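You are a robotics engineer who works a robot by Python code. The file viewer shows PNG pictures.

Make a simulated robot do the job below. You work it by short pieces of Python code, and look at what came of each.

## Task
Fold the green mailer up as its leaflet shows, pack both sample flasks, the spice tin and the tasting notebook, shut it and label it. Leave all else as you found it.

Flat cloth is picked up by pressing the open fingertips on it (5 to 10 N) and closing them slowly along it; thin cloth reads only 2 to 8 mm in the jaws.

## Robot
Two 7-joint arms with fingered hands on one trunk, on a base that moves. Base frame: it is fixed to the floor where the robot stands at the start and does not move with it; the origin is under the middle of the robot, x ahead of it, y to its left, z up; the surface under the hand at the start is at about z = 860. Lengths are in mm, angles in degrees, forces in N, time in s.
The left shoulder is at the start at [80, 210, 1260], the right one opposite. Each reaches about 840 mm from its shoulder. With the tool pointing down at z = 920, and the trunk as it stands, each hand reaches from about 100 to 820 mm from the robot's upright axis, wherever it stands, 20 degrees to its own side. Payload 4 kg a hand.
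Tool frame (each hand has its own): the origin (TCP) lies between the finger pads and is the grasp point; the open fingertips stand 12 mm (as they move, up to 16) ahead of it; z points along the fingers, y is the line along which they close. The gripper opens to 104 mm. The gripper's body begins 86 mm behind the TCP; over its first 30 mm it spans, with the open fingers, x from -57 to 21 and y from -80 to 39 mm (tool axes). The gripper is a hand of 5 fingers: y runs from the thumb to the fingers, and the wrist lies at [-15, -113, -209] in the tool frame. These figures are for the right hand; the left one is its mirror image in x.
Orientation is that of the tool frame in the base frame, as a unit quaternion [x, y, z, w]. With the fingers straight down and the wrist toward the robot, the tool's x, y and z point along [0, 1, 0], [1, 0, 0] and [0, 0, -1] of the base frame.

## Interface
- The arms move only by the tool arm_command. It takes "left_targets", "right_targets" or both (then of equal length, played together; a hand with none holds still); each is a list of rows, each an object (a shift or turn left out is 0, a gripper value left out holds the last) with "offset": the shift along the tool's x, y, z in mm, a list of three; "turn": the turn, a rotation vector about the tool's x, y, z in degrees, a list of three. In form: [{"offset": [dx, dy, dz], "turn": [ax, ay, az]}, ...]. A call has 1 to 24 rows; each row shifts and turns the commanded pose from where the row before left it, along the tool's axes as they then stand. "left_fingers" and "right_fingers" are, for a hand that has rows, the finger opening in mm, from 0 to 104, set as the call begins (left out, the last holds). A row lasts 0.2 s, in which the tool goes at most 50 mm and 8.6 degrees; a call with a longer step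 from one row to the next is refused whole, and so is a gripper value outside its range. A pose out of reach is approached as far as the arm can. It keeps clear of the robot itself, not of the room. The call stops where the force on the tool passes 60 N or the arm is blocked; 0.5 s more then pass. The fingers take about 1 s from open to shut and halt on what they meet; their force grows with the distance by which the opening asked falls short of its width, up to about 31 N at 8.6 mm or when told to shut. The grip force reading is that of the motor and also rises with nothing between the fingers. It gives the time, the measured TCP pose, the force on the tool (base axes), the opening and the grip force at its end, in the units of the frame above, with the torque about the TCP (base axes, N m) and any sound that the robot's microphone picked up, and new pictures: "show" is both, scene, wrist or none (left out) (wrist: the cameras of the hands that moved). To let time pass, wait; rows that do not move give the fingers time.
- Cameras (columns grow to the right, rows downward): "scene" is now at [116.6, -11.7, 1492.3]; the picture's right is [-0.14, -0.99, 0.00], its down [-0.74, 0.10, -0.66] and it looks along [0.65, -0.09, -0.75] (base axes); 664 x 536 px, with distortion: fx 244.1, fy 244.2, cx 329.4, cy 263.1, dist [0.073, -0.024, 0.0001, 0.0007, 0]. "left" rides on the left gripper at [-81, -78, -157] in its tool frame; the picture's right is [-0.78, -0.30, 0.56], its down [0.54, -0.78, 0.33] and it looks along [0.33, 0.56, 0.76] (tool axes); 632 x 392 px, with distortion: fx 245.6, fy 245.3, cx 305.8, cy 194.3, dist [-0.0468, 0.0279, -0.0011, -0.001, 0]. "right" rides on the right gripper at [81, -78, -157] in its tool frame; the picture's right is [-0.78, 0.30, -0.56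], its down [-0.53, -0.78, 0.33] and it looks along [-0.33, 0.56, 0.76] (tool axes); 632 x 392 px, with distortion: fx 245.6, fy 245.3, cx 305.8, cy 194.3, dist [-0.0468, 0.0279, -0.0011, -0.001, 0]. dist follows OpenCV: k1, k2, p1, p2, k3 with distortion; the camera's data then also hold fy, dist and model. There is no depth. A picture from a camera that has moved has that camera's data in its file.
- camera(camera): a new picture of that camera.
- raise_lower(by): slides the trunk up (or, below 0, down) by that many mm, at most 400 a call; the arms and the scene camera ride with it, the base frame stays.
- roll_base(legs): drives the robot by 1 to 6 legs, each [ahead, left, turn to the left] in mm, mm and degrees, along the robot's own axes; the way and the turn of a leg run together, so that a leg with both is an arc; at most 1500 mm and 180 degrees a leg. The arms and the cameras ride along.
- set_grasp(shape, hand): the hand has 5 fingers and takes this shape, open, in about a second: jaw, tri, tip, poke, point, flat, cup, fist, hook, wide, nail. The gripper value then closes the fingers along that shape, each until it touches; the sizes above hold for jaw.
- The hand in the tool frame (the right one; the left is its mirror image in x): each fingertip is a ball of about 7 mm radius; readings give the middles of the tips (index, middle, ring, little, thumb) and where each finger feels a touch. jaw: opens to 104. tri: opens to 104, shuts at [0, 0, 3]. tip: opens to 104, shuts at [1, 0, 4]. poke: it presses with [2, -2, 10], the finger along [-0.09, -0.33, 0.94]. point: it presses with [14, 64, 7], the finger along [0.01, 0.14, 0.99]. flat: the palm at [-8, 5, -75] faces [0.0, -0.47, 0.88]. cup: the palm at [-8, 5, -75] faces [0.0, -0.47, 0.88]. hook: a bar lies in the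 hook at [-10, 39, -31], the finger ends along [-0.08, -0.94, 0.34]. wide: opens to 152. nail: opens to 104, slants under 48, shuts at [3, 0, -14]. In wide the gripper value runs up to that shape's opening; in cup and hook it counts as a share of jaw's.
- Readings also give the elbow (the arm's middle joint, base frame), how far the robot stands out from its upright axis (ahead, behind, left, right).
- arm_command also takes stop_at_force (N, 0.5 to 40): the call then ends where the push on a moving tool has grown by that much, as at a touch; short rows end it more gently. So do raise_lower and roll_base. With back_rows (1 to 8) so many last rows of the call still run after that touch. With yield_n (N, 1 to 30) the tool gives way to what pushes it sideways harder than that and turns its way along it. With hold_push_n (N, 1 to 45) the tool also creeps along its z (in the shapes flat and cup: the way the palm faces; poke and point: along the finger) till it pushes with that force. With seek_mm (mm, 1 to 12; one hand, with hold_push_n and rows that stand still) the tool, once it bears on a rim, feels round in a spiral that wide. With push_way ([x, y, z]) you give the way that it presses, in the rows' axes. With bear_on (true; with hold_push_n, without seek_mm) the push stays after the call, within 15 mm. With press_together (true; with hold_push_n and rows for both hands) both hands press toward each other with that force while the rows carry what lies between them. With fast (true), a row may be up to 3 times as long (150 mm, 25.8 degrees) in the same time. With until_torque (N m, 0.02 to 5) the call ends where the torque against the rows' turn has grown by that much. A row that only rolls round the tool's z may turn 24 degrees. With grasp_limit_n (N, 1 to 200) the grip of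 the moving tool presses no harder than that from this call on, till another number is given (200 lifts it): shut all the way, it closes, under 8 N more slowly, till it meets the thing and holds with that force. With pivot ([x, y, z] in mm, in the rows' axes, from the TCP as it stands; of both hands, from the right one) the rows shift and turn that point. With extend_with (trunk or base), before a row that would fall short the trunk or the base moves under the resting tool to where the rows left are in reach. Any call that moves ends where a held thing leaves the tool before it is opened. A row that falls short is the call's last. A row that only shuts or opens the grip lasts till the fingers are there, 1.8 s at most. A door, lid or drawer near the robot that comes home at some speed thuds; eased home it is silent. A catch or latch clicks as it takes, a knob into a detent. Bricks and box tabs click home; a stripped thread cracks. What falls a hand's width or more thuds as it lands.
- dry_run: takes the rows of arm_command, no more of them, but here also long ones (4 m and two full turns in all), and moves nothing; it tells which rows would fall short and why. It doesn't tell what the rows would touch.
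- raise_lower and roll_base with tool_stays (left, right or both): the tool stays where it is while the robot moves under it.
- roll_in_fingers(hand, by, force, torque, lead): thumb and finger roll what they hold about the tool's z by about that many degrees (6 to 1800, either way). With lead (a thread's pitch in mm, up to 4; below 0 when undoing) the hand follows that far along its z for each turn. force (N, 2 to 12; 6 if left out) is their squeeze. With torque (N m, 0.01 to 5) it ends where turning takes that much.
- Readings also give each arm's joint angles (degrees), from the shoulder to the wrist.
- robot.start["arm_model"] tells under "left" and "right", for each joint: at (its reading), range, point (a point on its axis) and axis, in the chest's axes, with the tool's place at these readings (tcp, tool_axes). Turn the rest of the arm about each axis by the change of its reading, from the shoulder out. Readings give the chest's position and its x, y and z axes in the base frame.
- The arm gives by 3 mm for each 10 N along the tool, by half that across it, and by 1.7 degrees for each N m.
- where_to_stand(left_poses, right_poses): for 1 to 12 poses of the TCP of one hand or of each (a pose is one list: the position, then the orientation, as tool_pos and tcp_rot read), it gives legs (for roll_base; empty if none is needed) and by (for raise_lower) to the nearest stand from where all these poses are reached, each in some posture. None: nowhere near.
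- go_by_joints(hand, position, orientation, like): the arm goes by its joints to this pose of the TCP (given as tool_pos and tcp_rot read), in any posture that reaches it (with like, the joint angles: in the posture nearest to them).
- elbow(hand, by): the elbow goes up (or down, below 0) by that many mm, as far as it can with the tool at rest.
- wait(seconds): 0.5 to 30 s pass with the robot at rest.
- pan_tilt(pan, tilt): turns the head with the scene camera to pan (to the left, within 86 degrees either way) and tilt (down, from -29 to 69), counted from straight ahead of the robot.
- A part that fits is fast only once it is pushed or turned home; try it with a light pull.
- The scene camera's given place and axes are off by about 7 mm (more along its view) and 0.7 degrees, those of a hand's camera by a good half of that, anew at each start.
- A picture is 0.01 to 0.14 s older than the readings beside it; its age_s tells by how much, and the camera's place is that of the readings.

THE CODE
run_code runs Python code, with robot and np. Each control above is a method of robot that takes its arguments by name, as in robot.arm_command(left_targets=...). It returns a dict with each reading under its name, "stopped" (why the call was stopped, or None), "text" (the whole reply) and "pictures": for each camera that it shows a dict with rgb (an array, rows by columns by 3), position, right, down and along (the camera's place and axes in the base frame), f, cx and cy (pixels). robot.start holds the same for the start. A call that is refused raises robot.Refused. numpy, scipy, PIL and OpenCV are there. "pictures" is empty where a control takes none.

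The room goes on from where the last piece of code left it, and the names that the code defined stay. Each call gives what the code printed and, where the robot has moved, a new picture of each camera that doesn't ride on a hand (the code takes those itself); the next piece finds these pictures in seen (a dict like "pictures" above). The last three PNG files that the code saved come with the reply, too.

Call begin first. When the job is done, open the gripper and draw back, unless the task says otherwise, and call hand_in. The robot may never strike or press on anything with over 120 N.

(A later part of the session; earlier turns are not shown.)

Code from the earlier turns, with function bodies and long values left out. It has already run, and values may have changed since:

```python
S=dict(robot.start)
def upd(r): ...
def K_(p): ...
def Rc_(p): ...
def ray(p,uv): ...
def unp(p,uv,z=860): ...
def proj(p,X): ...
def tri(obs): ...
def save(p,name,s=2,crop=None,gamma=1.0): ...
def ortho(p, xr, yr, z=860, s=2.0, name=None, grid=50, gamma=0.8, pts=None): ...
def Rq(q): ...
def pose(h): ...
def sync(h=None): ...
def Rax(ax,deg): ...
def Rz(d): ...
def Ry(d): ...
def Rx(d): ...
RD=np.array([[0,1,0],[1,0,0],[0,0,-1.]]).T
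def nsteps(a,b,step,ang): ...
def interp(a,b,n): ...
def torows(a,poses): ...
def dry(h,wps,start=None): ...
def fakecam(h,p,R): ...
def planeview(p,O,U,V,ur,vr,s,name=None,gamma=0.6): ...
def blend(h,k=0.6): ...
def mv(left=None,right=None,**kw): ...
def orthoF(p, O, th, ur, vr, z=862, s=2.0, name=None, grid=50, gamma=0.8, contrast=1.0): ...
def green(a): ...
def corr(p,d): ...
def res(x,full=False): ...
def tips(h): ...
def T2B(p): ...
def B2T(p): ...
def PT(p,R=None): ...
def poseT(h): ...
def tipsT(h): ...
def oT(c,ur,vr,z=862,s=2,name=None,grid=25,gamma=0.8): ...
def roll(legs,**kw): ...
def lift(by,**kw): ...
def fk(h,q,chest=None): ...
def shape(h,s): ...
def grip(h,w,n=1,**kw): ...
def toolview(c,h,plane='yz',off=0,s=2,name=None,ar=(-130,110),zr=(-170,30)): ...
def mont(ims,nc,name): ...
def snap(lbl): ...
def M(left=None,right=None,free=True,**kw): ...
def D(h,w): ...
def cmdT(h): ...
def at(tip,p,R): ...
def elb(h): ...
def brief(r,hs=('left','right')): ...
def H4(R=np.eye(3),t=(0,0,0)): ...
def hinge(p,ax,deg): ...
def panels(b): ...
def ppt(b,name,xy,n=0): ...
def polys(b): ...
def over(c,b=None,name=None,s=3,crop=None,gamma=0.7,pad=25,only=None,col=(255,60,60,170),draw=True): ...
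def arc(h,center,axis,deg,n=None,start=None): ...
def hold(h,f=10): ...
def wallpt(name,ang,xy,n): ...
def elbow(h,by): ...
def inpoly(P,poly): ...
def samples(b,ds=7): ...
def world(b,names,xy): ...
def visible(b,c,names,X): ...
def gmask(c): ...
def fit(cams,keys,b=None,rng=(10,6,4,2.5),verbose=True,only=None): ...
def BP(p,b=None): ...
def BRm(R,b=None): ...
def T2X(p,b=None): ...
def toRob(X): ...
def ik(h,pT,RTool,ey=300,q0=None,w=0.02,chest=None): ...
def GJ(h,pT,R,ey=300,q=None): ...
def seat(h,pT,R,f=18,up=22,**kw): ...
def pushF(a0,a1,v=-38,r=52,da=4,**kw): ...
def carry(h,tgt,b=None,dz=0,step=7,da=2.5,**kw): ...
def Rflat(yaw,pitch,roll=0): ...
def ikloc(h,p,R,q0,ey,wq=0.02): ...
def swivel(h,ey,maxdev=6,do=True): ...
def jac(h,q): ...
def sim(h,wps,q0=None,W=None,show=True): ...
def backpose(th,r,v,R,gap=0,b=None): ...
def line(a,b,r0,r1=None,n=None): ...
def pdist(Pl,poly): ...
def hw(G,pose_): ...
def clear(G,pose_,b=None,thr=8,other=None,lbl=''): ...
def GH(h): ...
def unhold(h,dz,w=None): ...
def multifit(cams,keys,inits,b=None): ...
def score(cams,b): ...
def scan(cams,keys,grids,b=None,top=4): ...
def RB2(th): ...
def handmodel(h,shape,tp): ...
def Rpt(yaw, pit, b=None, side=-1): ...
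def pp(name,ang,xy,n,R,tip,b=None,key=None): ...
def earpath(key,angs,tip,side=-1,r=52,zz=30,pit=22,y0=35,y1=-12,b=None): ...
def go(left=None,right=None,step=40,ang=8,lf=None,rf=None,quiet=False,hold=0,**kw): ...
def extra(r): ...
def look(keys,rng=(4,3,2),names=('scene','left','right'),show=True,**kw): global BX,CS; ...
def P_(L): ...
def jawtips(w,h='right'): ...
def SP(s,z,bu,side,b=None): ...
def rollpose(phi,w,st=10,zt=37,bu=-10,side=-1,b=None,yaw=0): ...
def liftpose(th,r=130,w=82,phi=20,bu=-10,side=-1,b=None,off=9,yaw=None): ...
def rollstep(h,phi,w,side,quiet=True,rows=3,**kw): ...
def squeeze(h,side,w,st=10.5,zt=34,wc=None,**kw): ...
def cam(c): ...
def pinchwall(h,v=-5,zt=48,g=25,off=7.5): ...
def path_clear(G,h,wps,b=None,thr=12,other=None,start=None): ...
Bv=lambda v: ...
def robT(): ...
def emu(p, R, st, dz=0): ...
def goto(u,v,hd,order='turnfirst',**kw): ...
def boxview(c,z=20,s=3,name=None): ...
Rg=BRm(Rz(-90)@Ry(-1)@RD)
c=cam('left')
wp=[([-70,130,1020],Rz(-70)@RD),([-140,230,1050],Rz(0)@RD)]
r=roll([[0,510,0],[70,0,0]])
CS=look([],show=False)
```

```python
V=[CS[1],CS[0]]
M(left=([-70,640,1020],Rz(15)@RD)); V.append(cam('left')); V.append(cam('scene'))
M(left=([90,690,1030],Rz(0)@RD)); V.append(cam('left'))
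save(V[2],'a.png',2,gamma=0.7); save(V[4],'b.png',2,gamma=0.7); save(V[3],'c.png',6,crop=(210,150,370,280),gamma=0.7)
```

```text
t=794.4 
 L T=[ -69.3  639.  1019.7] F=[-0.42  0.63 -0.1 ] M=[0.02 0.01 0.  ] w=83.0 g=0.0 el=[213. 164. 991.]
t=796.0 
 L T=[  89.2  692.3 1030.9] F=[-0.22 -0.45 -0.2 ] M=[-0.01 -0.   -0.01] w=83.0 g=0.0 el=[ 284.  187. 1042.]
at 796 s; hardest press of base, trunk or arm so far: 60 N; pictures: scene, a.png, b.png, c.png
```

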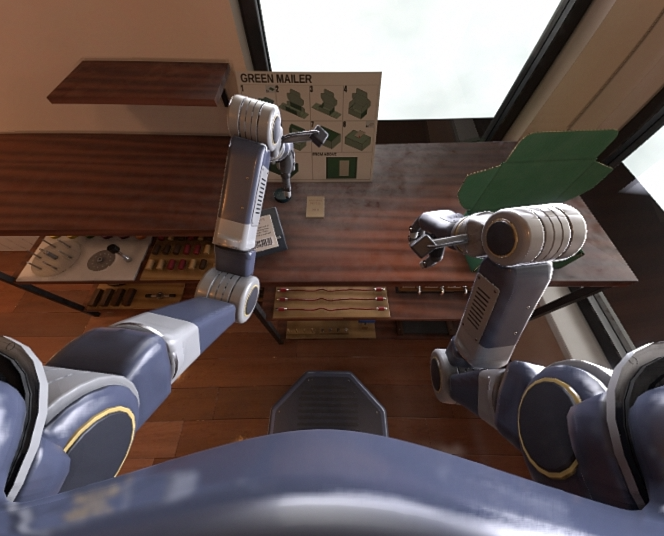

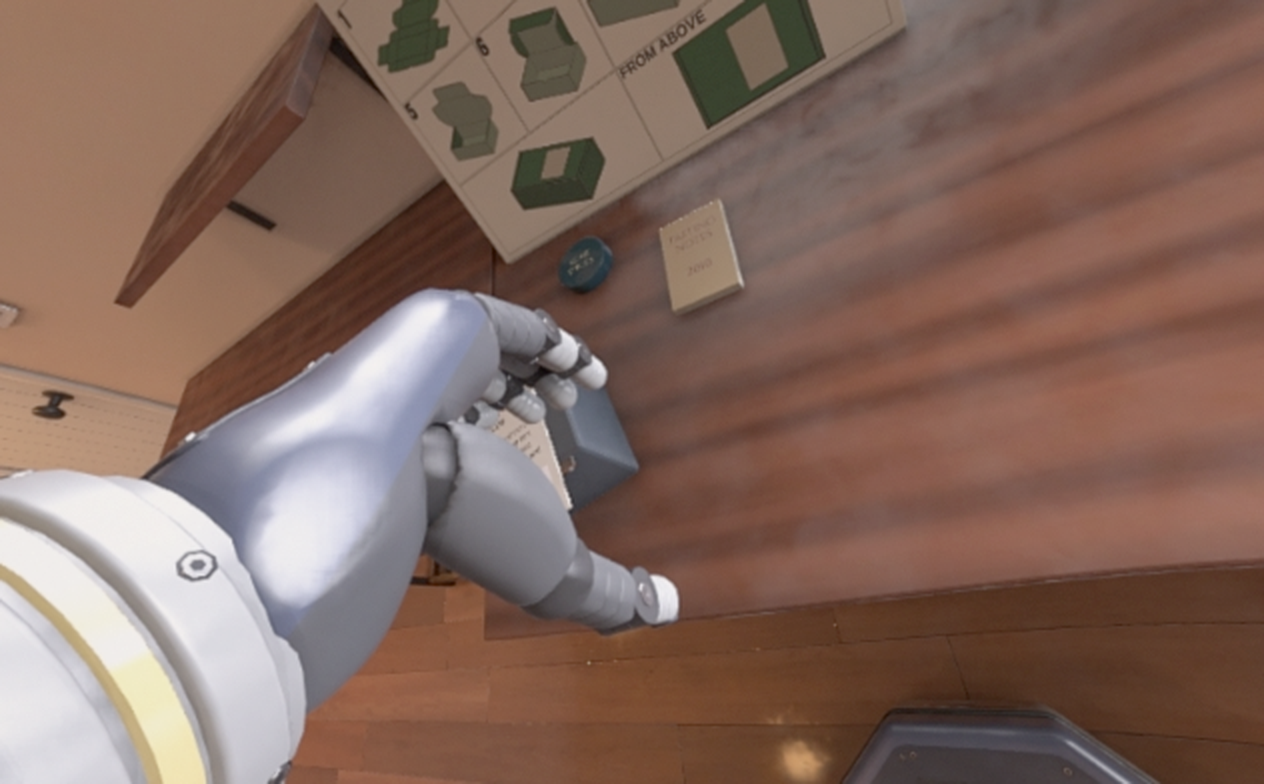

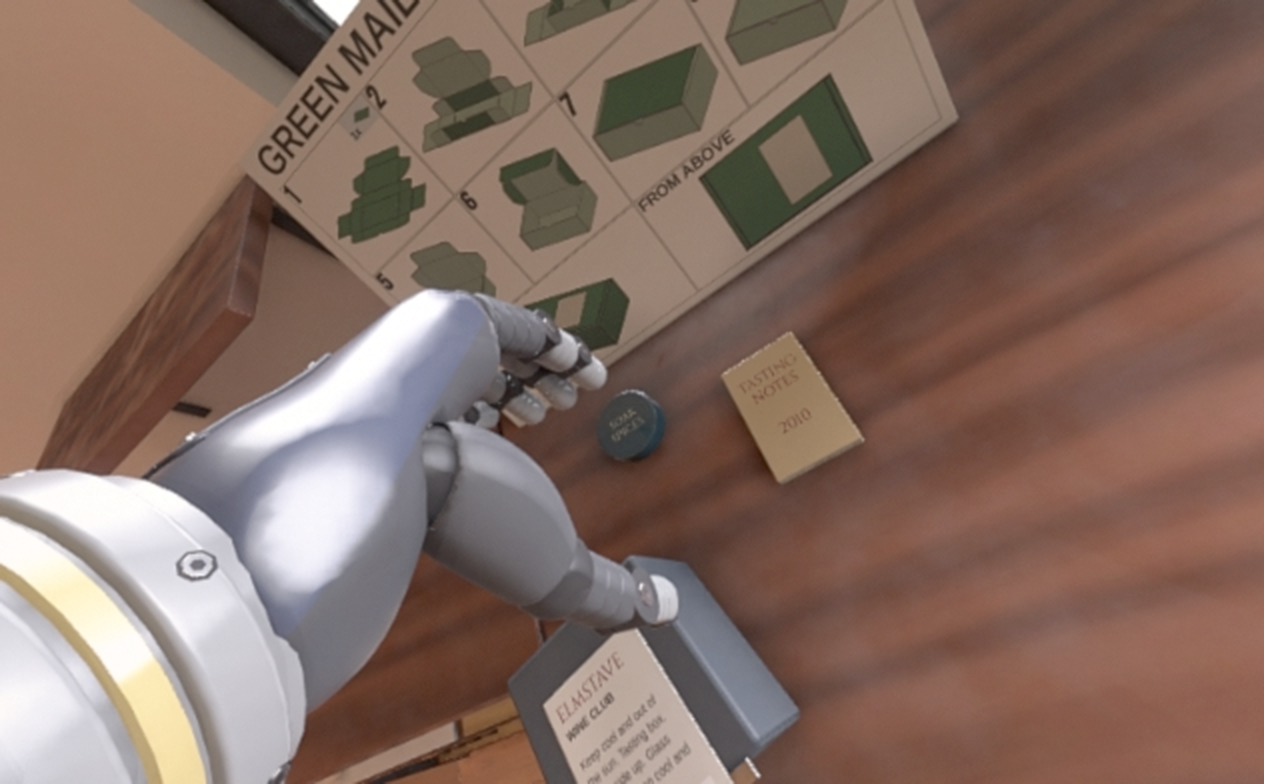

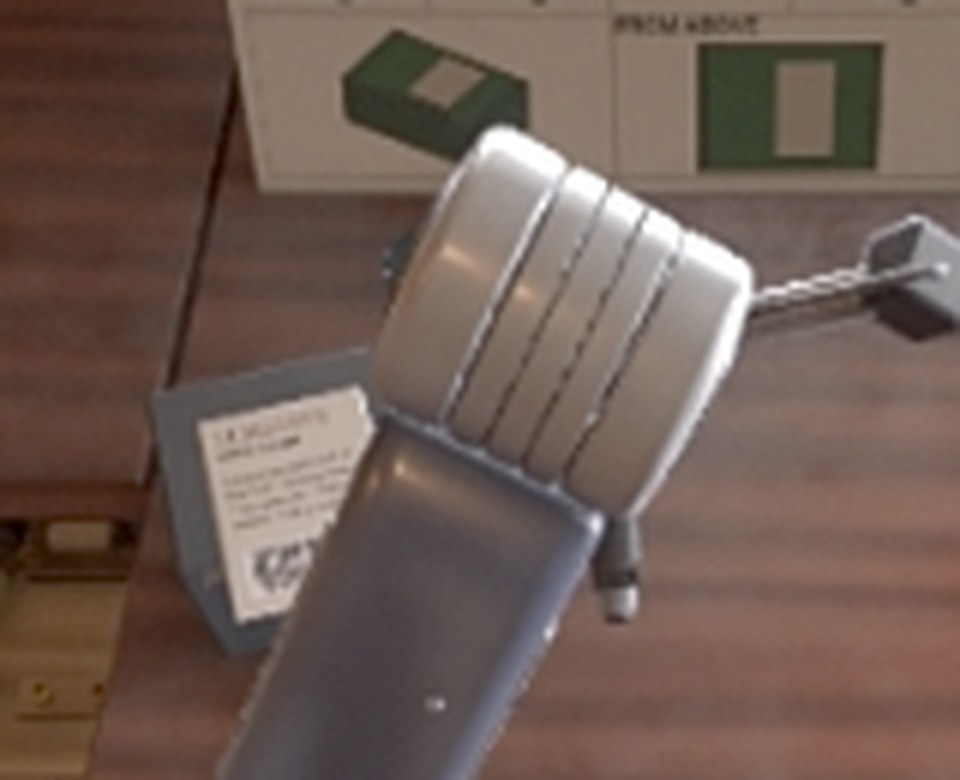

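```python
h2=lambda x,y:(x/2-0.5,y/2-0.5); s4=lambda x,y:(130+x/4-0.5,40+y/4-0.5)
def tr(n,obs):
    X,e=tri(obs); print(n,B2T(X).round(1),[list(x) for x in e]); return B2T(X)
LFR=tr('lab far-right',[(V[0],h2(623,379)),(V[1],s4(560,698))])
LFL=tr('lab far-left',[(V[0],h2(555,456)),(V[1],s4(452,720)),(V[4],h2(542,706))])
LNR=tr('lab near-right',[(V[0],h2(728,489)),(V[1],s4(594,826)),(V[2],h2(571,508))])
LNL=tr('lab near-left',[(V[0],h2(647,573)),(V[1],s4(476,856))])
tr('disp top FR',[(V[0],h2(623,341)),(V[1],s4(582,668)),(V[4],h2(632,557))])
tr('disp top FL',[(V[1],s4(421,702)),(V[4],h2(509,684))])
tr('disp bot NR',[(V[0],h2(755,455)),(V[1],s4(633,838)),(V[4],h2(799,714)),(V[2],h2(639,468))])
print('disp bot FR',B2T(unp(V[4],h2(686,562),860)).round(), 'bot NL',B2T(unp(V[1],s4(478,880),860)).round())
tr('tin top',[(V[0],h2(620,280)),(V[2],h2(581,262)),(V[4],h2(628,423))])
for n,o in {'nb FR':[(0,752,193),(2,720,199),(4,790,332)],'nb FL':[(0,697,231),(2,658,228),(4,722,374)],'nb NL':[(0,741,297),(2,676,309),(4,780,480)],'nb NR':[(0,803,255),(2,743,283),(4,863,438)]}.items():
    tr(n,[(V[i],h2(x,y)) for i,x,y in o])
tr('leaf bot L',[(V[0],h2(533,304)),(V[2],h2(508,263))])
tr('leaf top L',[(V[1],s4(421,127)),(V[4],h2(243,168))])
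tr('shelf near R bottom',[(V[1],s4(341,261)),(V[4],h2(252,316)),(V[0],h2(319,182))])
a=oT(V[4],(80,290),(580,800),z=878,s=4,grid=10,name='a.png')
```

```text
lab far-right [ 51.9 756.5 938.9] [[np.float64(-0.2), np.float64(-0.1)], [np.float64(0.1), np.float64(0.1)]]
lab far-left [ 32.2 829.8 936.5] [[np.float64(-0.0), np.float64(-0.7)], [np.float64(0.2), np.float64(0.5)], [np.float64(-0.8), np.float64(0.2)]]
lab near-right [-53.2 724.6 932.6] [[np.float64(0.2), np.float64(0.4)], [np.float64(-0.0), np.float64(-0.2)], [np.float64(0.1), np.float64(-0.2)]]
lab near-left [-68.7 802.1 917.9] [[np.float64(-1.6), np.float64(0.0)], [np.float64(0.7), np.float64(0.4)]]
disp top FR [ 85.6 745.8 932.5] [[np.float64(0.6), np.float64(-0.6)], [np.float64(-0.1), np.float64(0.2)], [np.float64(-0.8), np.float64(0.1)]]
disp top FL [ 51.3 854.7 933.9] [[np.float64(0.3), np.float64(0.3)], [np.float64(-1.0), np.float64(-0.2)]]
disp bot NR [-15.3 712.9 861.3] [[np.float64(0.5), np.float64(-0.6)], [np.float64(-0.5), np.float64(-0.3)], [np.float64(0.5), np.float64(-0.6)], [np.float64(0.2), np.float64(0.9)]]
disp bot FR [[ 87. 744. 860.]] bot NL [[-51. 821. 860.]]
tin top [199.6 743.  874.4] [[np.float64(0.6), np.float64(-0.3)], [np.float64(0.3), np.float64(0.1)], [np.float64(-1.0), np.float64(0.2)]]
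nb FR [194.4 602.4 865.5] [[np.float64(-0.2), np.float64(-0.4)], [np.float64(0.0), np.float64(0.7)], [np.float64(0.2), np.float64(-0.2)]]
nb FL [191.2 658.9 873. ] [[np.float64(0.1), np.float64(-0.6)], [np.float64(0.3), np.float64(0.4)], [np.float64(-0.5), np.float64(0.2)]]
nb NL [105.2 659.5 866.7] [[np.float64(0.4), np.float64(-0.5)], [np.float64(-0.3), np.float64(0.8)], [np.float64(-0.3), np.float64(-0.5)]]
nb NR [104.  602.9 865.3] [[np.float64(0.7), np.float64(-0.0)], [np.float64(-0.6), np.float64(0.3)], [np.float64(-0.2), np.float64(-0.6)]]
leaf bot L [264.3 849.1 867.4] [[np.float64(-0.2), np.float64(-0.3)], [np.float64(0.1), np.float64(0.3)]]
leaf top L [ 423.   855.4 1119.5] [[np.float64(-0.2), np.float64(0.3)], [np.float64(-0.2), np.float64(-0.8)]]
shelf near R bottom [ 331.5  907.2 1078.8] [[np.float64(0.9), np.float64(-0.1)], [np.float64(-0.1), np.float64(-0.8)], [np.float64(-0.7), np.float64(1.6)]]
at 796 s; hardest press of base, trunk or arm so far: 60 N; pictures: a.png
```

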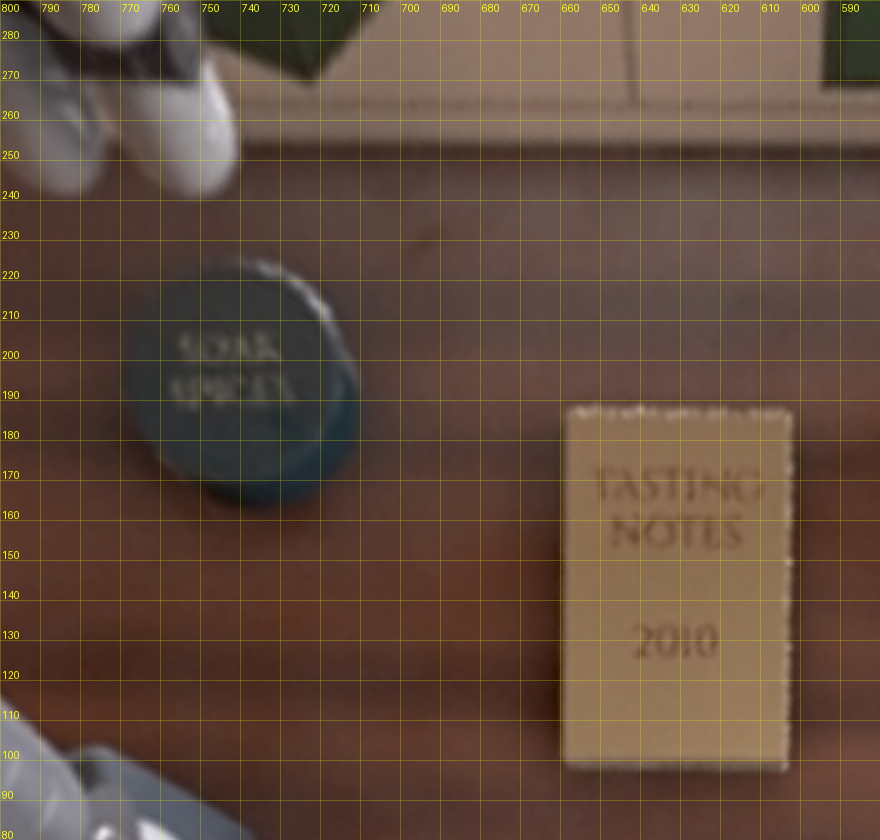

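```python
shape('left','tri'); grip('left',74,n=3); print(S['left_fingertips'])
Rg=Ry(-1)@RD
wp=[([190,742,975],Rg),([199,742,925],Rg),([199,742,875],Rg)]
sim('left',wp)
M(left=wp[:2],step=25)
c=cam('left'); a=oT(c,(140,270),(680,800),z=875,s=4,grid=10,name='a.png'); save(c,'b.png',2,gamma=0.7); print(tipsT('left').round())
```

```text
[[-9.1, 44.4, 3.9], [8.4, 44.4, 4.1], [24.8, -7.2, -55.2], [36.6, -8.0, -62.4], [-0.1, -44.2, 3.0]]
  sim [ -2.  56.  -6.  51.   0. -70.   8.] el [ 317.  204. 1074.] err 0.0
  sim [ -2.  55.  -6.  44.   0. -61.   8.] el [ 313.  204. 1068.] err 0.0
  sim [ -2.  53.  -6.  38.  -0. -53.   9.] el [ 306.  203. 1061.] err 0.0
t=801.3 
 L T=[199.2 742.  922.8] F=[0.79 0.66 0.1 ] M=[ 0.   -0.01  0.02] w=73.6 g=0.1 el=[ 312.  203. 1068.]
[[244. 733. 920.]
 [244. 750. 919.]
 [191. 767. 978.]
 [190. 779. 985.]
 [155. 742. 919.]]
at 801 s; hardest press of base, trunk or arm so far: 60 N; pictures: scene, a.png, b.png
```

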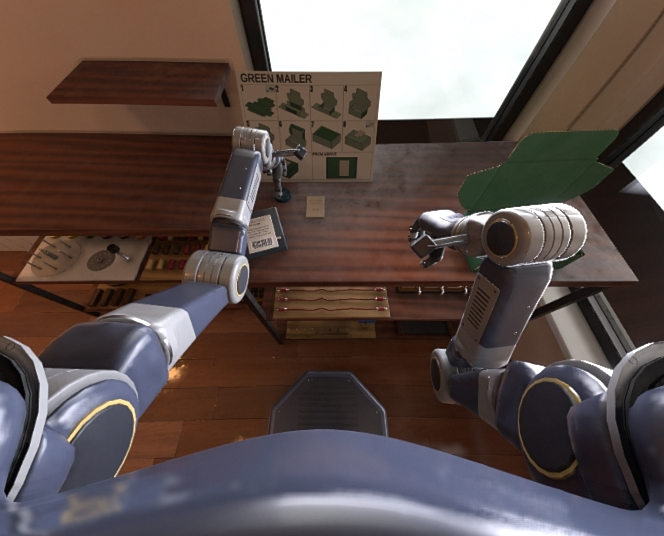

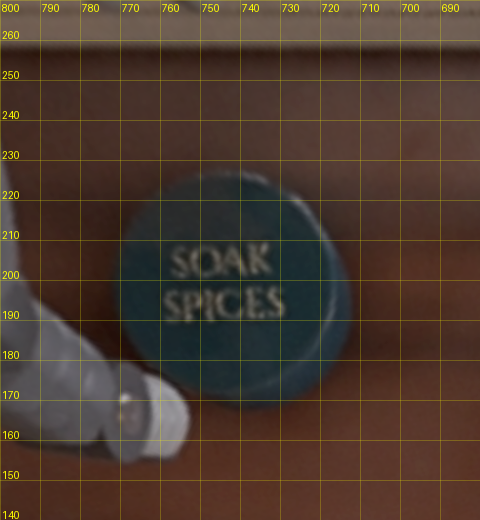

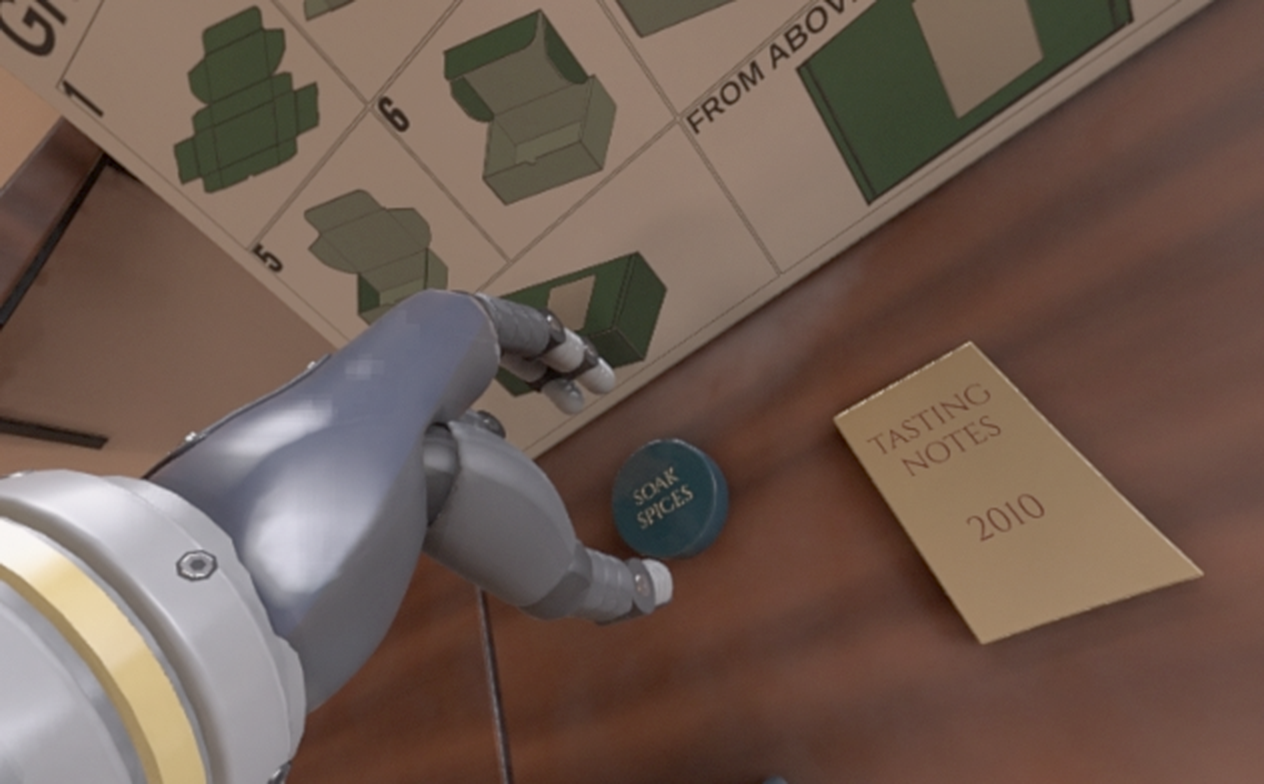

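```python
M(left=([199.5,744,886],Rg),step=15,stop_at_force=4)
r=M(left=([199.5,744,868],Rg),step=2,stop_at_force=2.5)
print(tipsT('left').round())
sync('left'); p,R=cmdT('left'); M(left=(p+[0,0,0.5],R),free=False,quiet=True)
r=grip('left',0,n=6,grasp_limit_n=12); brief(r,['left']); print(tipsT('left').round())
p,R=cmdT('left'); r=M(left=(p+[0,0,30],R),step=6,free=False,hold=2)
c=cam('left'); save(c,'a.png',2,gamma=0.7)
```

```text
t=803.3 
 L T=[198.5 743.  886.8] F=[0.69 0.13 0.3 ] M=[0.02 0.01 0.  ] w=73.6 g=0.1 el=[ 304.  203. 1063.]
  >> left_touch: [-, -, -, -, [-3.3, -50.2, 10.8]]
t=805.8 STOP:stopped in row 10 (left hand): the force on the tool changed by as much as was asked; the commanded pose now l 
 L T=[199.5 744.8 872.3] F=[-0.37  0.34  0.  ] M=[-0.01 -0.01  0.01] w=73.6 g=0.1 el=[ 302.  203. 1060.]
[[244. 736. 869.]
 [244. 753. 869.]
 [191. 770. 927.]
 [190. 782. 935.]
 [154. 745. 869.]]
  >> left_touch: [-, -, -, -, [-4.2, -50.3, 11.2]]
  >> left_touch: [[-7.1, 26.4, 3.5], [8.0, 26.5, 4.0], -, -, [-1.3, -27.6, 3.1]]
t=808.5 
 L T=[200.7 745.4 872.3] F=[-0.28  0.14  0.46] M=[0.03 0.01 0.  ] w=47.7 g=11.8 el=[ 302.  203. 1060.]
[[231. 736. 868.]
 [231. 755. 869.]
 [192. 771. 935.]
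 [193. 781. 942.]
 [168. 744. 869.]]
  >> left_touch: [[-7.1, 25.6, 3.2], [7.4, 25.8, 4.0], -, -, [-1.1, -28.2, 3.0]]
t=810.0 
 L T=[199.9 746.  902.5] F=[ 0.1  -0.4  -0.33] M=[-0.01  0.01  0.  ] w=47.7 g=12.1 el=[ 310.  205. 1062.]
at 810 s; hardest press of base, trunk or arm so far: 60 N; pictures: scene, a.png
```

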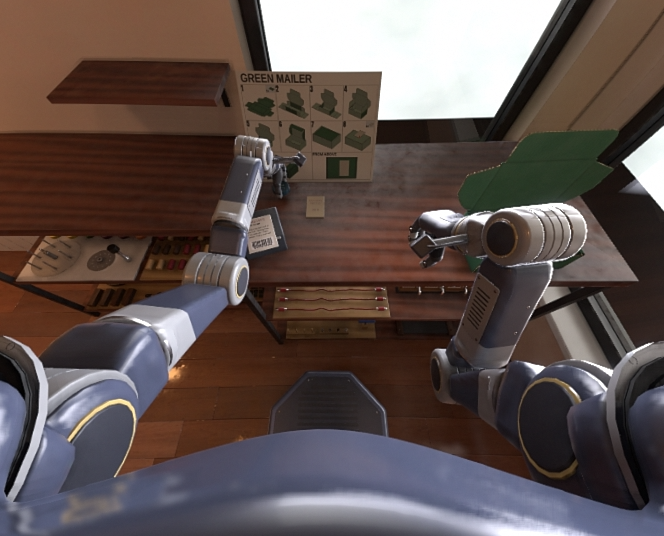

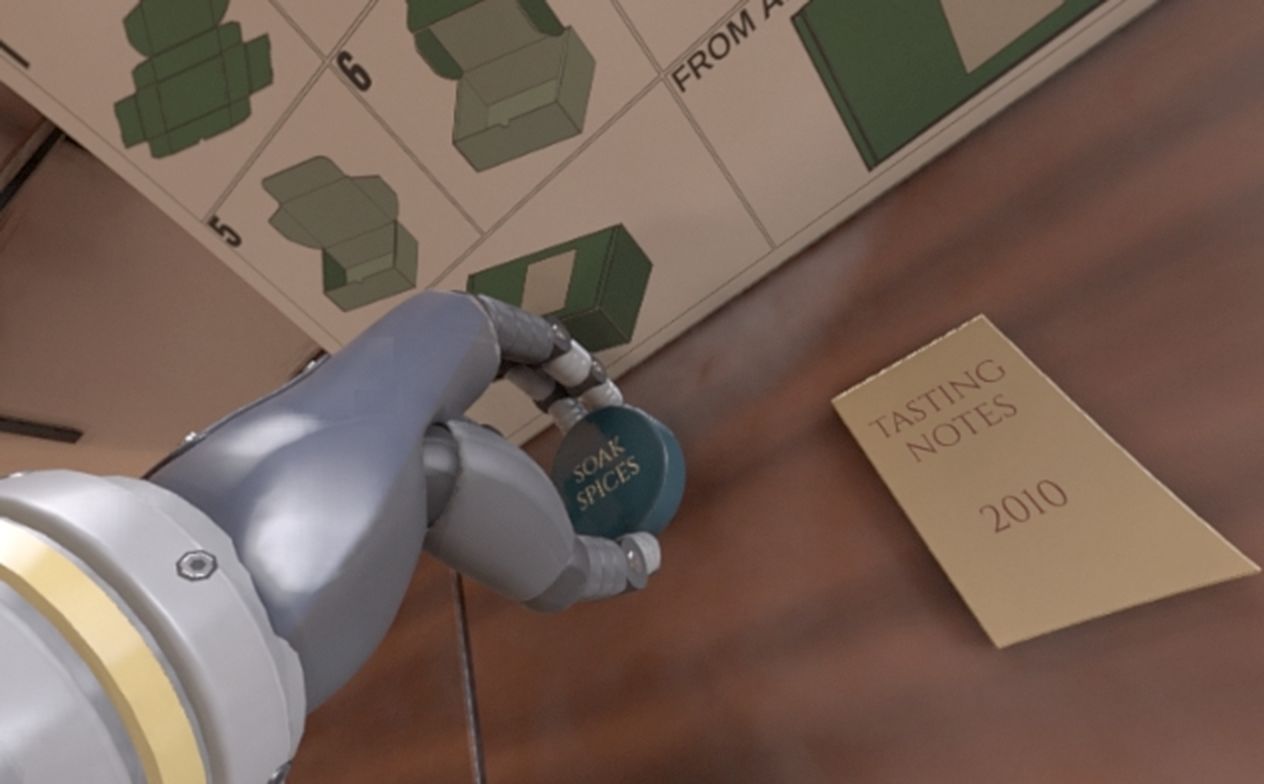

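```python
wp=[([185,740,1000],Rg),([0,700,1020],Rz(-88)@Ry(-1)@RD)]
sim('left',wp); M(left=wp,step=22,ang=7)
u,v,hd=robT(); r=goto(-600,v,hd); r=goto(-600,100,0); brief(r)
CS=look(['u','v','yaw'],show=False)
Rg=BRm(Rz(-90)@Ry(-1)@RD)
wp=[(BP([-21,48,125]),Rg),(BP([-21,48,16]),Rg)]
sim('left',wp); path_clear(GH('left'),'left',wp,thr=6)
M(left=wp[0],step=20)
r=M(left=(BP([-21,48,26]),Rg),step=12,stop_at_force=3)
if not r['stopped']:
    r=M(left=(BP([-21,48,8]),Rg),step=2,stop_at_force=2)
print(T2X(poseT('left')[0]))
if r['stopped'] and T2X(poseT('left')[0])[2]<18:
    grip('left',62,n=4)
    p,R=cmdT('left'); M(left=[(p+[0,0,30],R),(BP([-30,45,125]),Rg)],step=12)
c=cam('left'); save(c,'a.png',2,gamma=0.7); boxview(cam('scene'),18,3,'b.png')
```

```text
sim [ -2.  57.  -6.  54.   0. -74.   8.] el [ 321.  203. 1079.] err 0.0
  sim [   7.   49.   -7.   74.   49. -113.  -65.] el [ 292.  238. 1047.] err 0.0
  >> left_touch: [[-7.0, 26.7, 3.9], [8.0, 25.8, 3.9], -, -, [-0.7, -27.5, 4.0]]
t=814.7 
 L T=[   0.1  697.7 1020.1] F=[ 1.47 -0.23 -1.2 ] M=[-0.01 -0.02 -0.01] w=47.6 g=11.9 el=[ 293.  242. 1048.]
  >> left_touch: [[-7.2, 25.8, 4.2], [8.0, 27.1, 4.3], -, -, [-1.1, -27.7, 2.3]]
base T [-598.87  594.99    0.  ] -1.200000000000001 None [589.0, 270.0, 292.0, 296.0]
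  >> left_touch: [[-6.8, 25.7, 4.6], [8.1, 26.5, 4.4], -, -, [-0.8, -28.2, 3.4]]
base T [-599.63   93.49    0.  ] 0.1999999999999993 None [590.0, 270.0, 294.0, 295.0]
t=819.8 
 L T=[ -76.   211.7 1020.5] F=[-0.33  0.65 -0.5 ] M=[ 0.   -0.01  0.01] w=47.6 g=12.0 el=[ 290.  244. 1051.] 
 R T=[-210.7  -93.6 1033.7] F=[-0.28 -0.15 -0.4 ] M=[-0.06  0.01  0.  ] w=36.9 g=0.0 el=[ 160. -240.  970.]
fit {'u': -13.7, 'v': 73.7, 'yaw': 2.4} med 0.53 n 1243
  sim [ -2.  54. -12.  58.  47. -98. -65.] el [ 309.  208. 1065.] err 0.0
  sim [ -3.  47. -13.  49.  46. -85. -76.] el [ 284.  209. 1038.] err 0.0
1 4 index-base:2 index-table:5 middle-base:3 middle-table:5 thumb-base:2 thumb-table:4
  >> left_touch: [[-7.0, 25.4, 4.0], [7.6, 26.2, 3.7], -, -, [-0.9, -27.6, 2.3]]
t=822.0 
 L T=[-37.1 118.4 984.5] F=[-0.73 -0.44  0.1 ] M=[-0.    0.02 -0.02] w=47.6 g=12.3 el=[ 310.  216. 1065.]
  >> left_touch: [[-7.3, 26.3, 3.7], [7.5, 26.6, 3.6], -, -, [-1.1, -28.1, 3.0]]
t=826.3 
 L T=[-37.3 121.  885.8] F=[ 1.04 -0.11 -0.1 ] M=[0.01 0.02 0.03] w=47.6 g=11.7 el=[ 286.  216. 1039.]
  >> left_touch: [[-6.8, 25.9, 4.6], [8.4, 26.3, 4.3], -, -, [-1.4, -28.9, 3.4]]
t=828.3 STOP:stopped in row 8 (left hand): the force on the tool changed by as much as was asked; the commanded pose now li 
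 L T=[-35.8 120.7 876. ] F=[-0.64  0.18  0.4 ] M=[ 0.03 -0.03  0.02] w=47.6 g=11.7 el=[ 283.  214. 1040.]
[-20.12  47.86  16.  ]
t=832.5 
 L T=[-46.5 116.7 985.1] F=[-0.12 -0.43 -0.2 ] M=[-0.   -0.03  0.03] w=61.2 g=0.1 el=[ 302.  213. 1056.]
at 833 s; hardest press of base, trunk or arm so far: 60 N; pictures: scene, a.png, b.png
```

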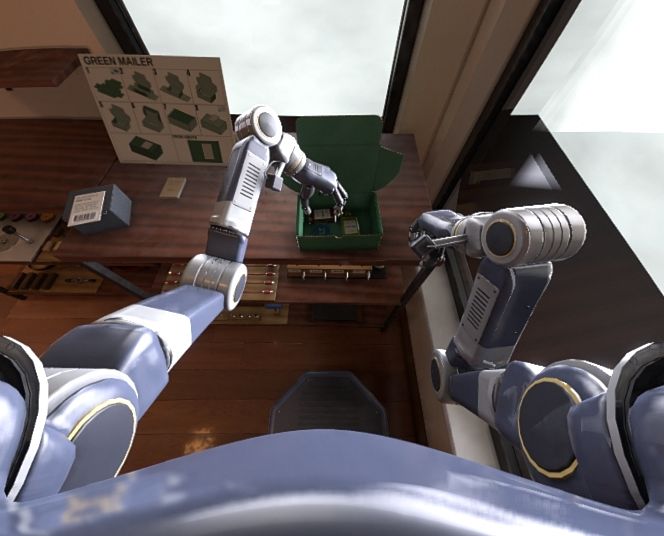

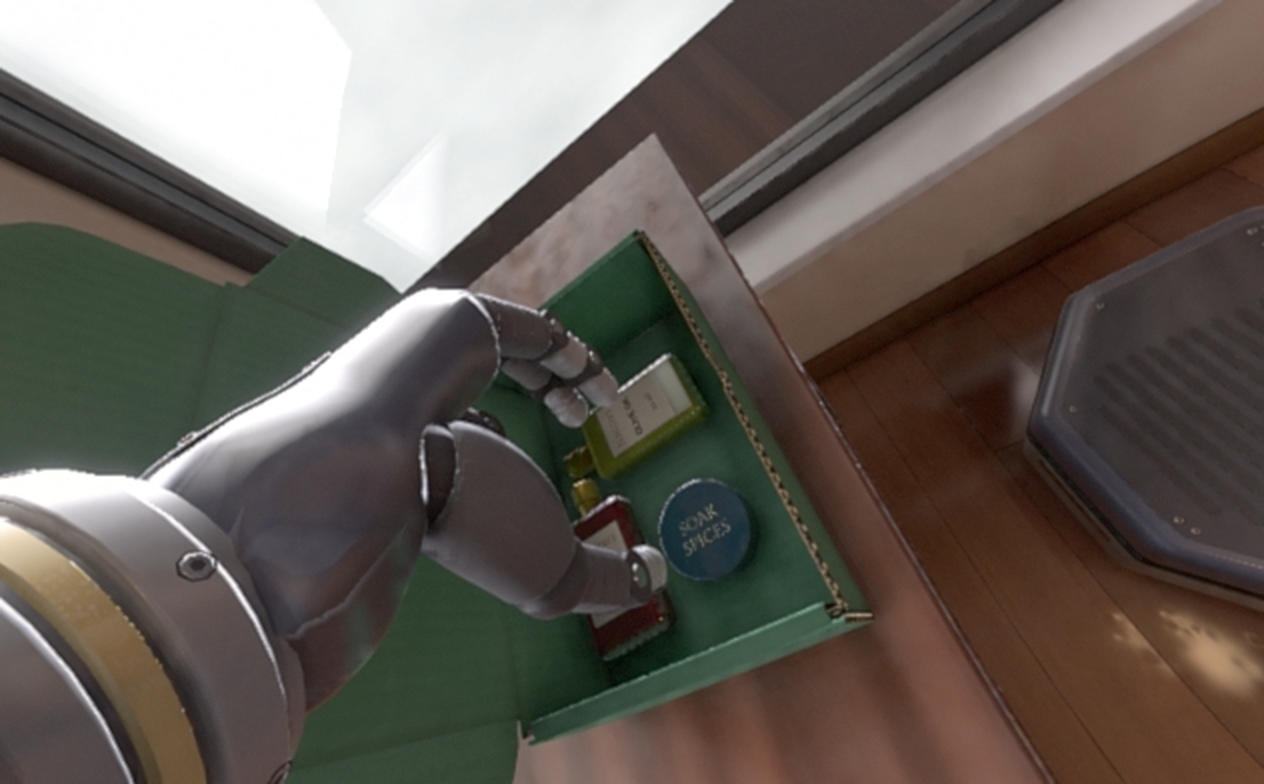

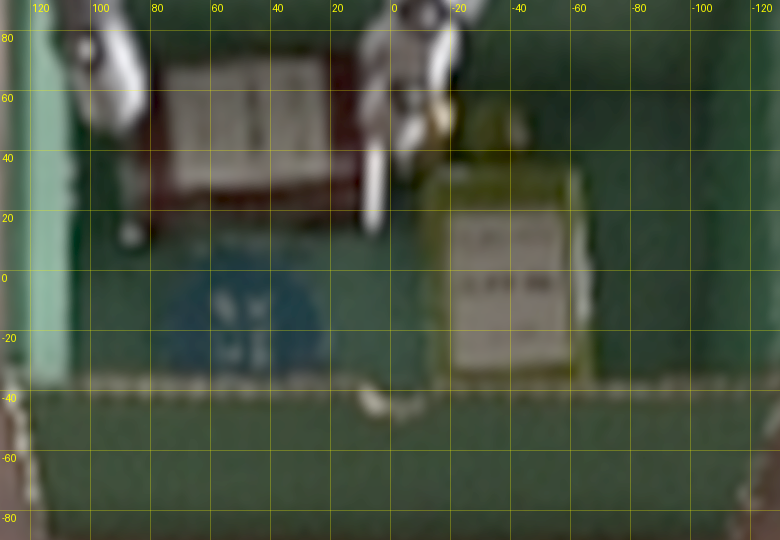

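```python
wp=[([-70,130,1020],Rz(-70)@RD),([-100,230,1020],Rz(0)@RD)]
M(left=wp); shape('left','jaw'); grip('left',104,n=2)
r=roll([[0,370,0],[45,0,0]]); brief(r)
Rg=Ry(-1)@RD
wp=[([100,625,990],Rg),([148.5,631,925],Rg)]
sim('left',wp); M(left=wp,step=30)
c=cam('left'); a=oT(c,(80,220),(570,690),z=868,s=4,grid=10,name='a.png'); save(c,'b.png',2,gamma=0.7); print(tipsT('left').round())
```

```text
t=835.5 
 L T=[-101.   231.7 1019.9] F=[0.28 0.15 0.  ] M=[-0.02 -0.01  0.03] w=61.4 g=0.1 el=[212. 216. 989.]
base T [-556.1   478.47    0.  ] 0.09999999999999964 None [577.0, 270.0, 275.0, 296.0]
t=840.5 
 L T=[ -57.   610.6 1018. ] F=[-0.12  0.08  0.6 ] M=[-0.01 -0.05  0.03] w=103.6 g=0.1 el=[215. 213. 989.] 
 R T=[-165.8  283.8 1034.2] F=[ 0.07 -0.39  0.6 ] M=[ 0.   -0.01  0.  ] w=36.9 g=0.1 el=[ 158. -248.  971.]
  sim [  0.  47. -11.  71.   2. -80.  10.] el [ 288.  213. 1041.] err 0.0
  sim [ -0.  51. -11.  51.   3. -64.   9.] el [ 301.  211. 1054.] err 0.0
t=842.7 
 L T=[148.7 631.  926.9] F=[-0.25  0.77 -0.2 ] M=[-0.01 -0.01  0.01] w=103.6 g=0.0 el=[ 301.  209. 1055.]
[[207. 624. 925.]
 [207. 641. 924.]
 [208. 658. 927.]
 [203. 672. 946.]
 [ 89. 631. 924.]]
at 843 s; hardest press of base, trunk or arm so far: 60 N; pictures: scene, a.png, b.png
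```

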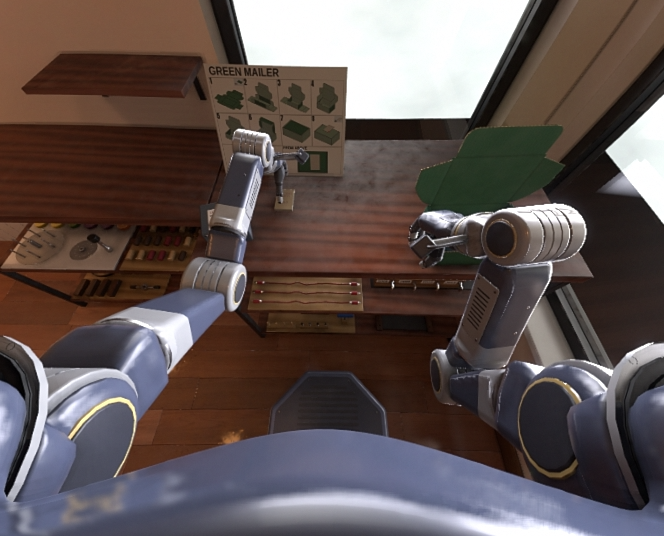

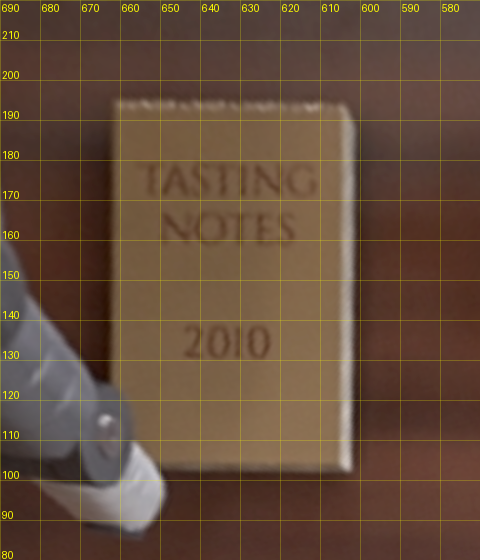

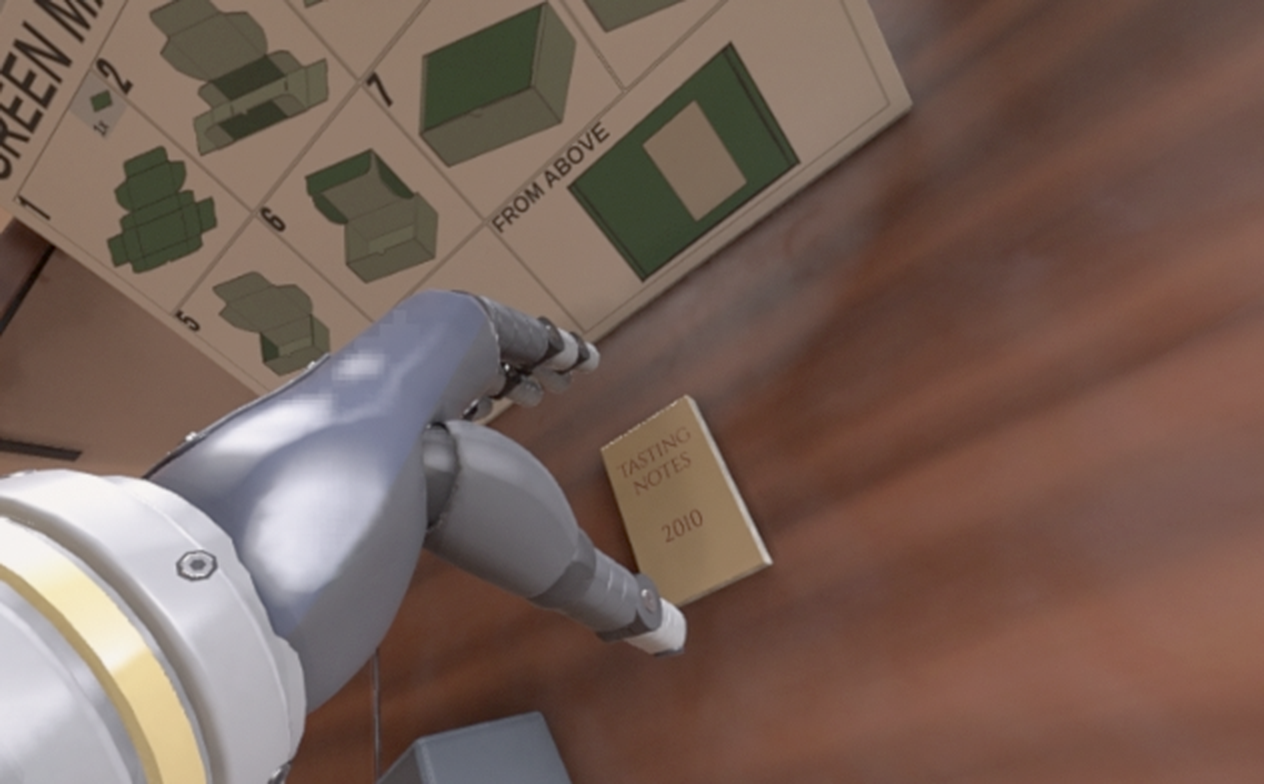

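```python
Rg=Ry(-0.5)@RD
M(left=([149,631.5,886],Rg),step=15,stop_at_force=4)
r=M(left=([149,631.5,867],Rg),step=2,stop_at_force=2.5)
print(tipsT('left').round(1))
sync('left')
r=grip('left',0,n=8,grasp_limit_n=14,hold_push_n=2); sync('left'); brief(r,['left']); print(tipsT('left').round(1))
p,R=cmdT('left'); r=M(left=(p+[0,0,22],R),step=4,free=False,hold=3)
c=cam('left'); save(c,'a.png',2,gamma=0.7)
```

```text
t=844.7 
 L T=[149.1 631.9 885.5] F=[ 0.3  -1.06  0.6 ] M=[0.01 0.   0.06] w=103.6 g=0.0 el=[ 291.  209. 1045.]
  >> left_touch: [-, [8.5, 62.0, 11.8], -, -, -]
t=847.4 STOP:stopped in row 10 (left hand): the force on the tool changed by as much as was asked; the commanded pose now l 
 L T=[149.9 633.2 871.1] F=[0.18 0.64 0.4 ] M=[ 0.02 -0.02  0.03] w=103.7 g=0.1 el=[ 290.  210. 1047.]
[[208.5 627.3 869. ]
 [208.  644.1 867.7]
 [208.7 660.4 871.1]
 [204.5 675.3 890.2]
 [ 90.1 632.8 868.2]]
  >> left_touch: [[-6.0, 45.5, 2.1], [10.0, 45.9, 5.8], [27.8, 45.8, 2.8], -, [0.3, -44.6, 2.3]]
t=850.2 
 L T=[149.9 630.8 870.9] F=[-0.22  0.06  2.25] M=[ 0.02 -0.06  0.01] w=81.6 g=14.3 el=[ 290.  209. 1048.]
[[199.3 625.1 867.6]
 [199.2 641.9 867.5]
 [199.9 658.1 870.7]
 [193.4 673.  884.8]
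 [ 99.9 629.3 867.2]]
  >> left_touch: [[-5.9, 44.3, 2.3], [11.3, 44.2, 3.8], [27.1, 45.1, 4.3], -, [-0.2, -45.1, 1.8]]
t=852.3 
 L T=[149.4 632.7 891.4] F=[ 0.17  0.14 -0.84] M=[-0.04  0.02 -0.02] w=82.5 g=14.5 el=[ 290.  212. 1050.]
at 852 s; hardest press of base, trunk or arm so far: 60 N; pictures: scene, a.png
```

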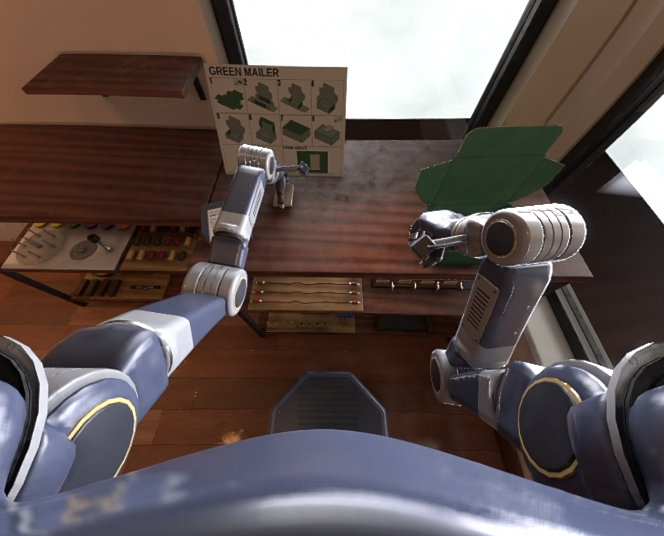

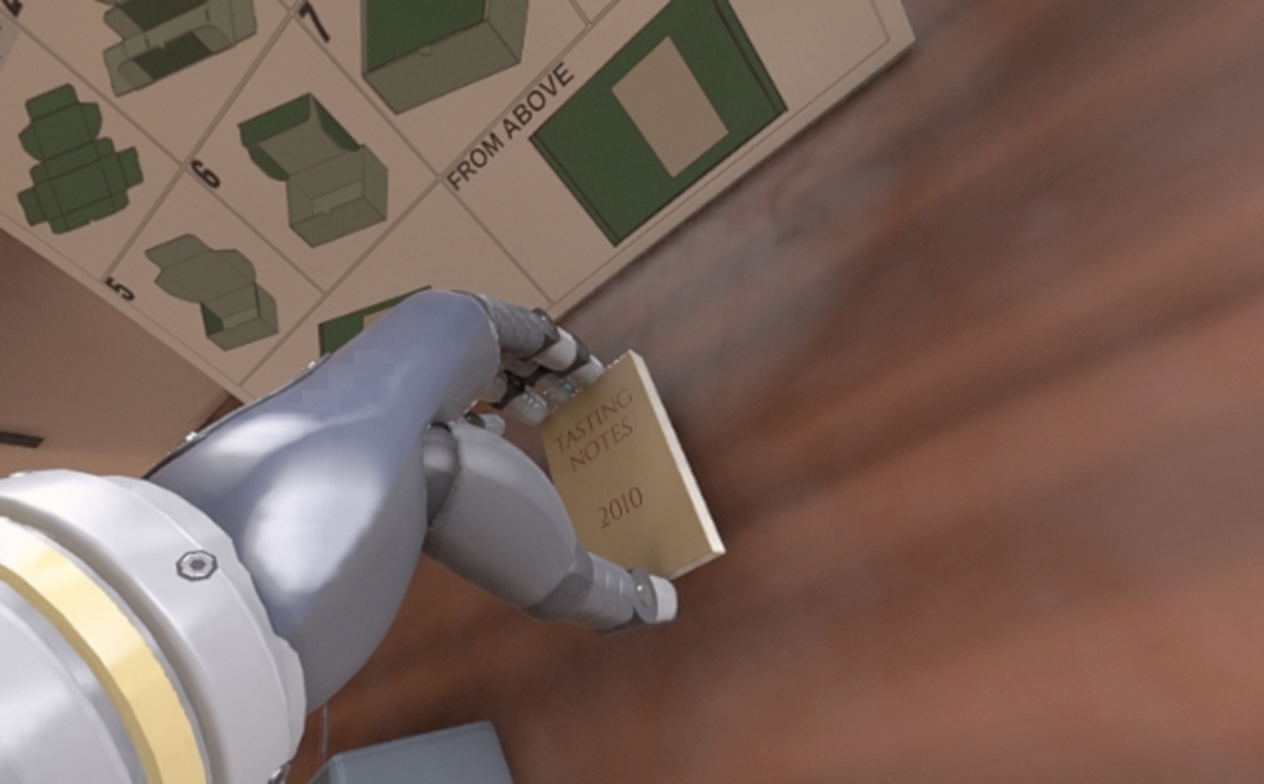

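```python
r=roll([[0,-200,0]])
M(left=([0,460,895],Rg),step=15,free=False)
r=goto(-600,110,robT()[2]); brief(r)
CS=look(['u','v','yaw'],show=False)
Rg=BRm(Ry(-0.5)@RD)
p,R=cmdT('left')
wp=[([p[0],p[1],975],Rg),(BP([-8,-30,115]),Rg)]
sim('left',wp+[(BP([-8,-36,33]),Rg)]); path_clear(GH('left'),'left',wp+[(BP([-8,-36,33]),Rg)],thr=8)
M(left=wp,step=14)
c=cam('left'); save(c,'a.png',2,gamma=0.7); boxview(cam('right'),21,3,'b.png')
```

```text
>> left_touch: [[-4.8, 45.1, 3.3], [11.1, 45.4, 4.3], [27.4, 45.6, 5.5], -, [-0.9, -45.0, 1.8]]
base T [-556.57  276.54    0.  ] 0.1999999999999993 None [780.0, 270.0, 274.0, 297.0]
  >> left_touch: [[-5.7, 44.8, 2.8], [10.7, 44.7, 5.0], [26.0, 45.4, 7.1], -, [-0.8, -45.2, 2.2]]
t=857.6 
 L T=[ -1.1 460.7 894.4] F=[ 0.47 -1.44 -0.4 ] M=[ 0.01  0.04 -0.01] w=83.7 g=14.3 el=[170. 221. 973.]
  >> left_touch: [[-5.9, 45.7, 3.3], [10.6, 45.0, 5.0], [25.8, 45.4, 6.0], -, [-0.2, -45.0, 1.7]]
base T [-600.93  105.36    0.  ] -0.09999999999999964 None [630.0, 270.0, 280.0, 296.0]
t=859.7 
 L T=[-44.  289.3 893.6] F=[-1.19  0.39 -0.6 ] M=[-0.06  0.02  0.02] w=83.8 g=13.4 el=[168. 222. 973.] 
 R T=[-209.1  -86.1 1035. ] F=[ 0.06 -0.29  0.1 ] M=[0.01 0.   0.01] w=36.9 g=0.0 el=[ 157. -245.  970.]
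fit {'u': -14.6, 'v': 74.0, 'yaw': 2.7} med 0.53 n 1129
  sim [  4.  30.  -9.  97.  -0. -89.   8.] el [213. 224. 989.] err 0.0
  sim [-24.  47. -18.  69. -11. -86.  40.] el [ 272.  131. 1041.] err 0.0
  sim [-25.  42. -19.  62. -13. -75.  46.] el [ 251.  139. 1022.] err 0.0
  >> left_touch: [[-5.8, 44.9, 3.0], [10.2, 45.1, 6.1], [26.3, 44.8, 6.6], -, [-0.5, -44.8, 1.7]]
t=865.6 
 L T=[-23.5  45.2 976.1] F=[ 0.29  0.06 -0.2 ] M=[-0.03 -0.01  0.01] w=83.6 g=13.7 el=[ 271.  130. 1040.]
at 866 s; hardest press of base, trunk or arm so far: 60 N; pictures: scene, a.png, b.png
```

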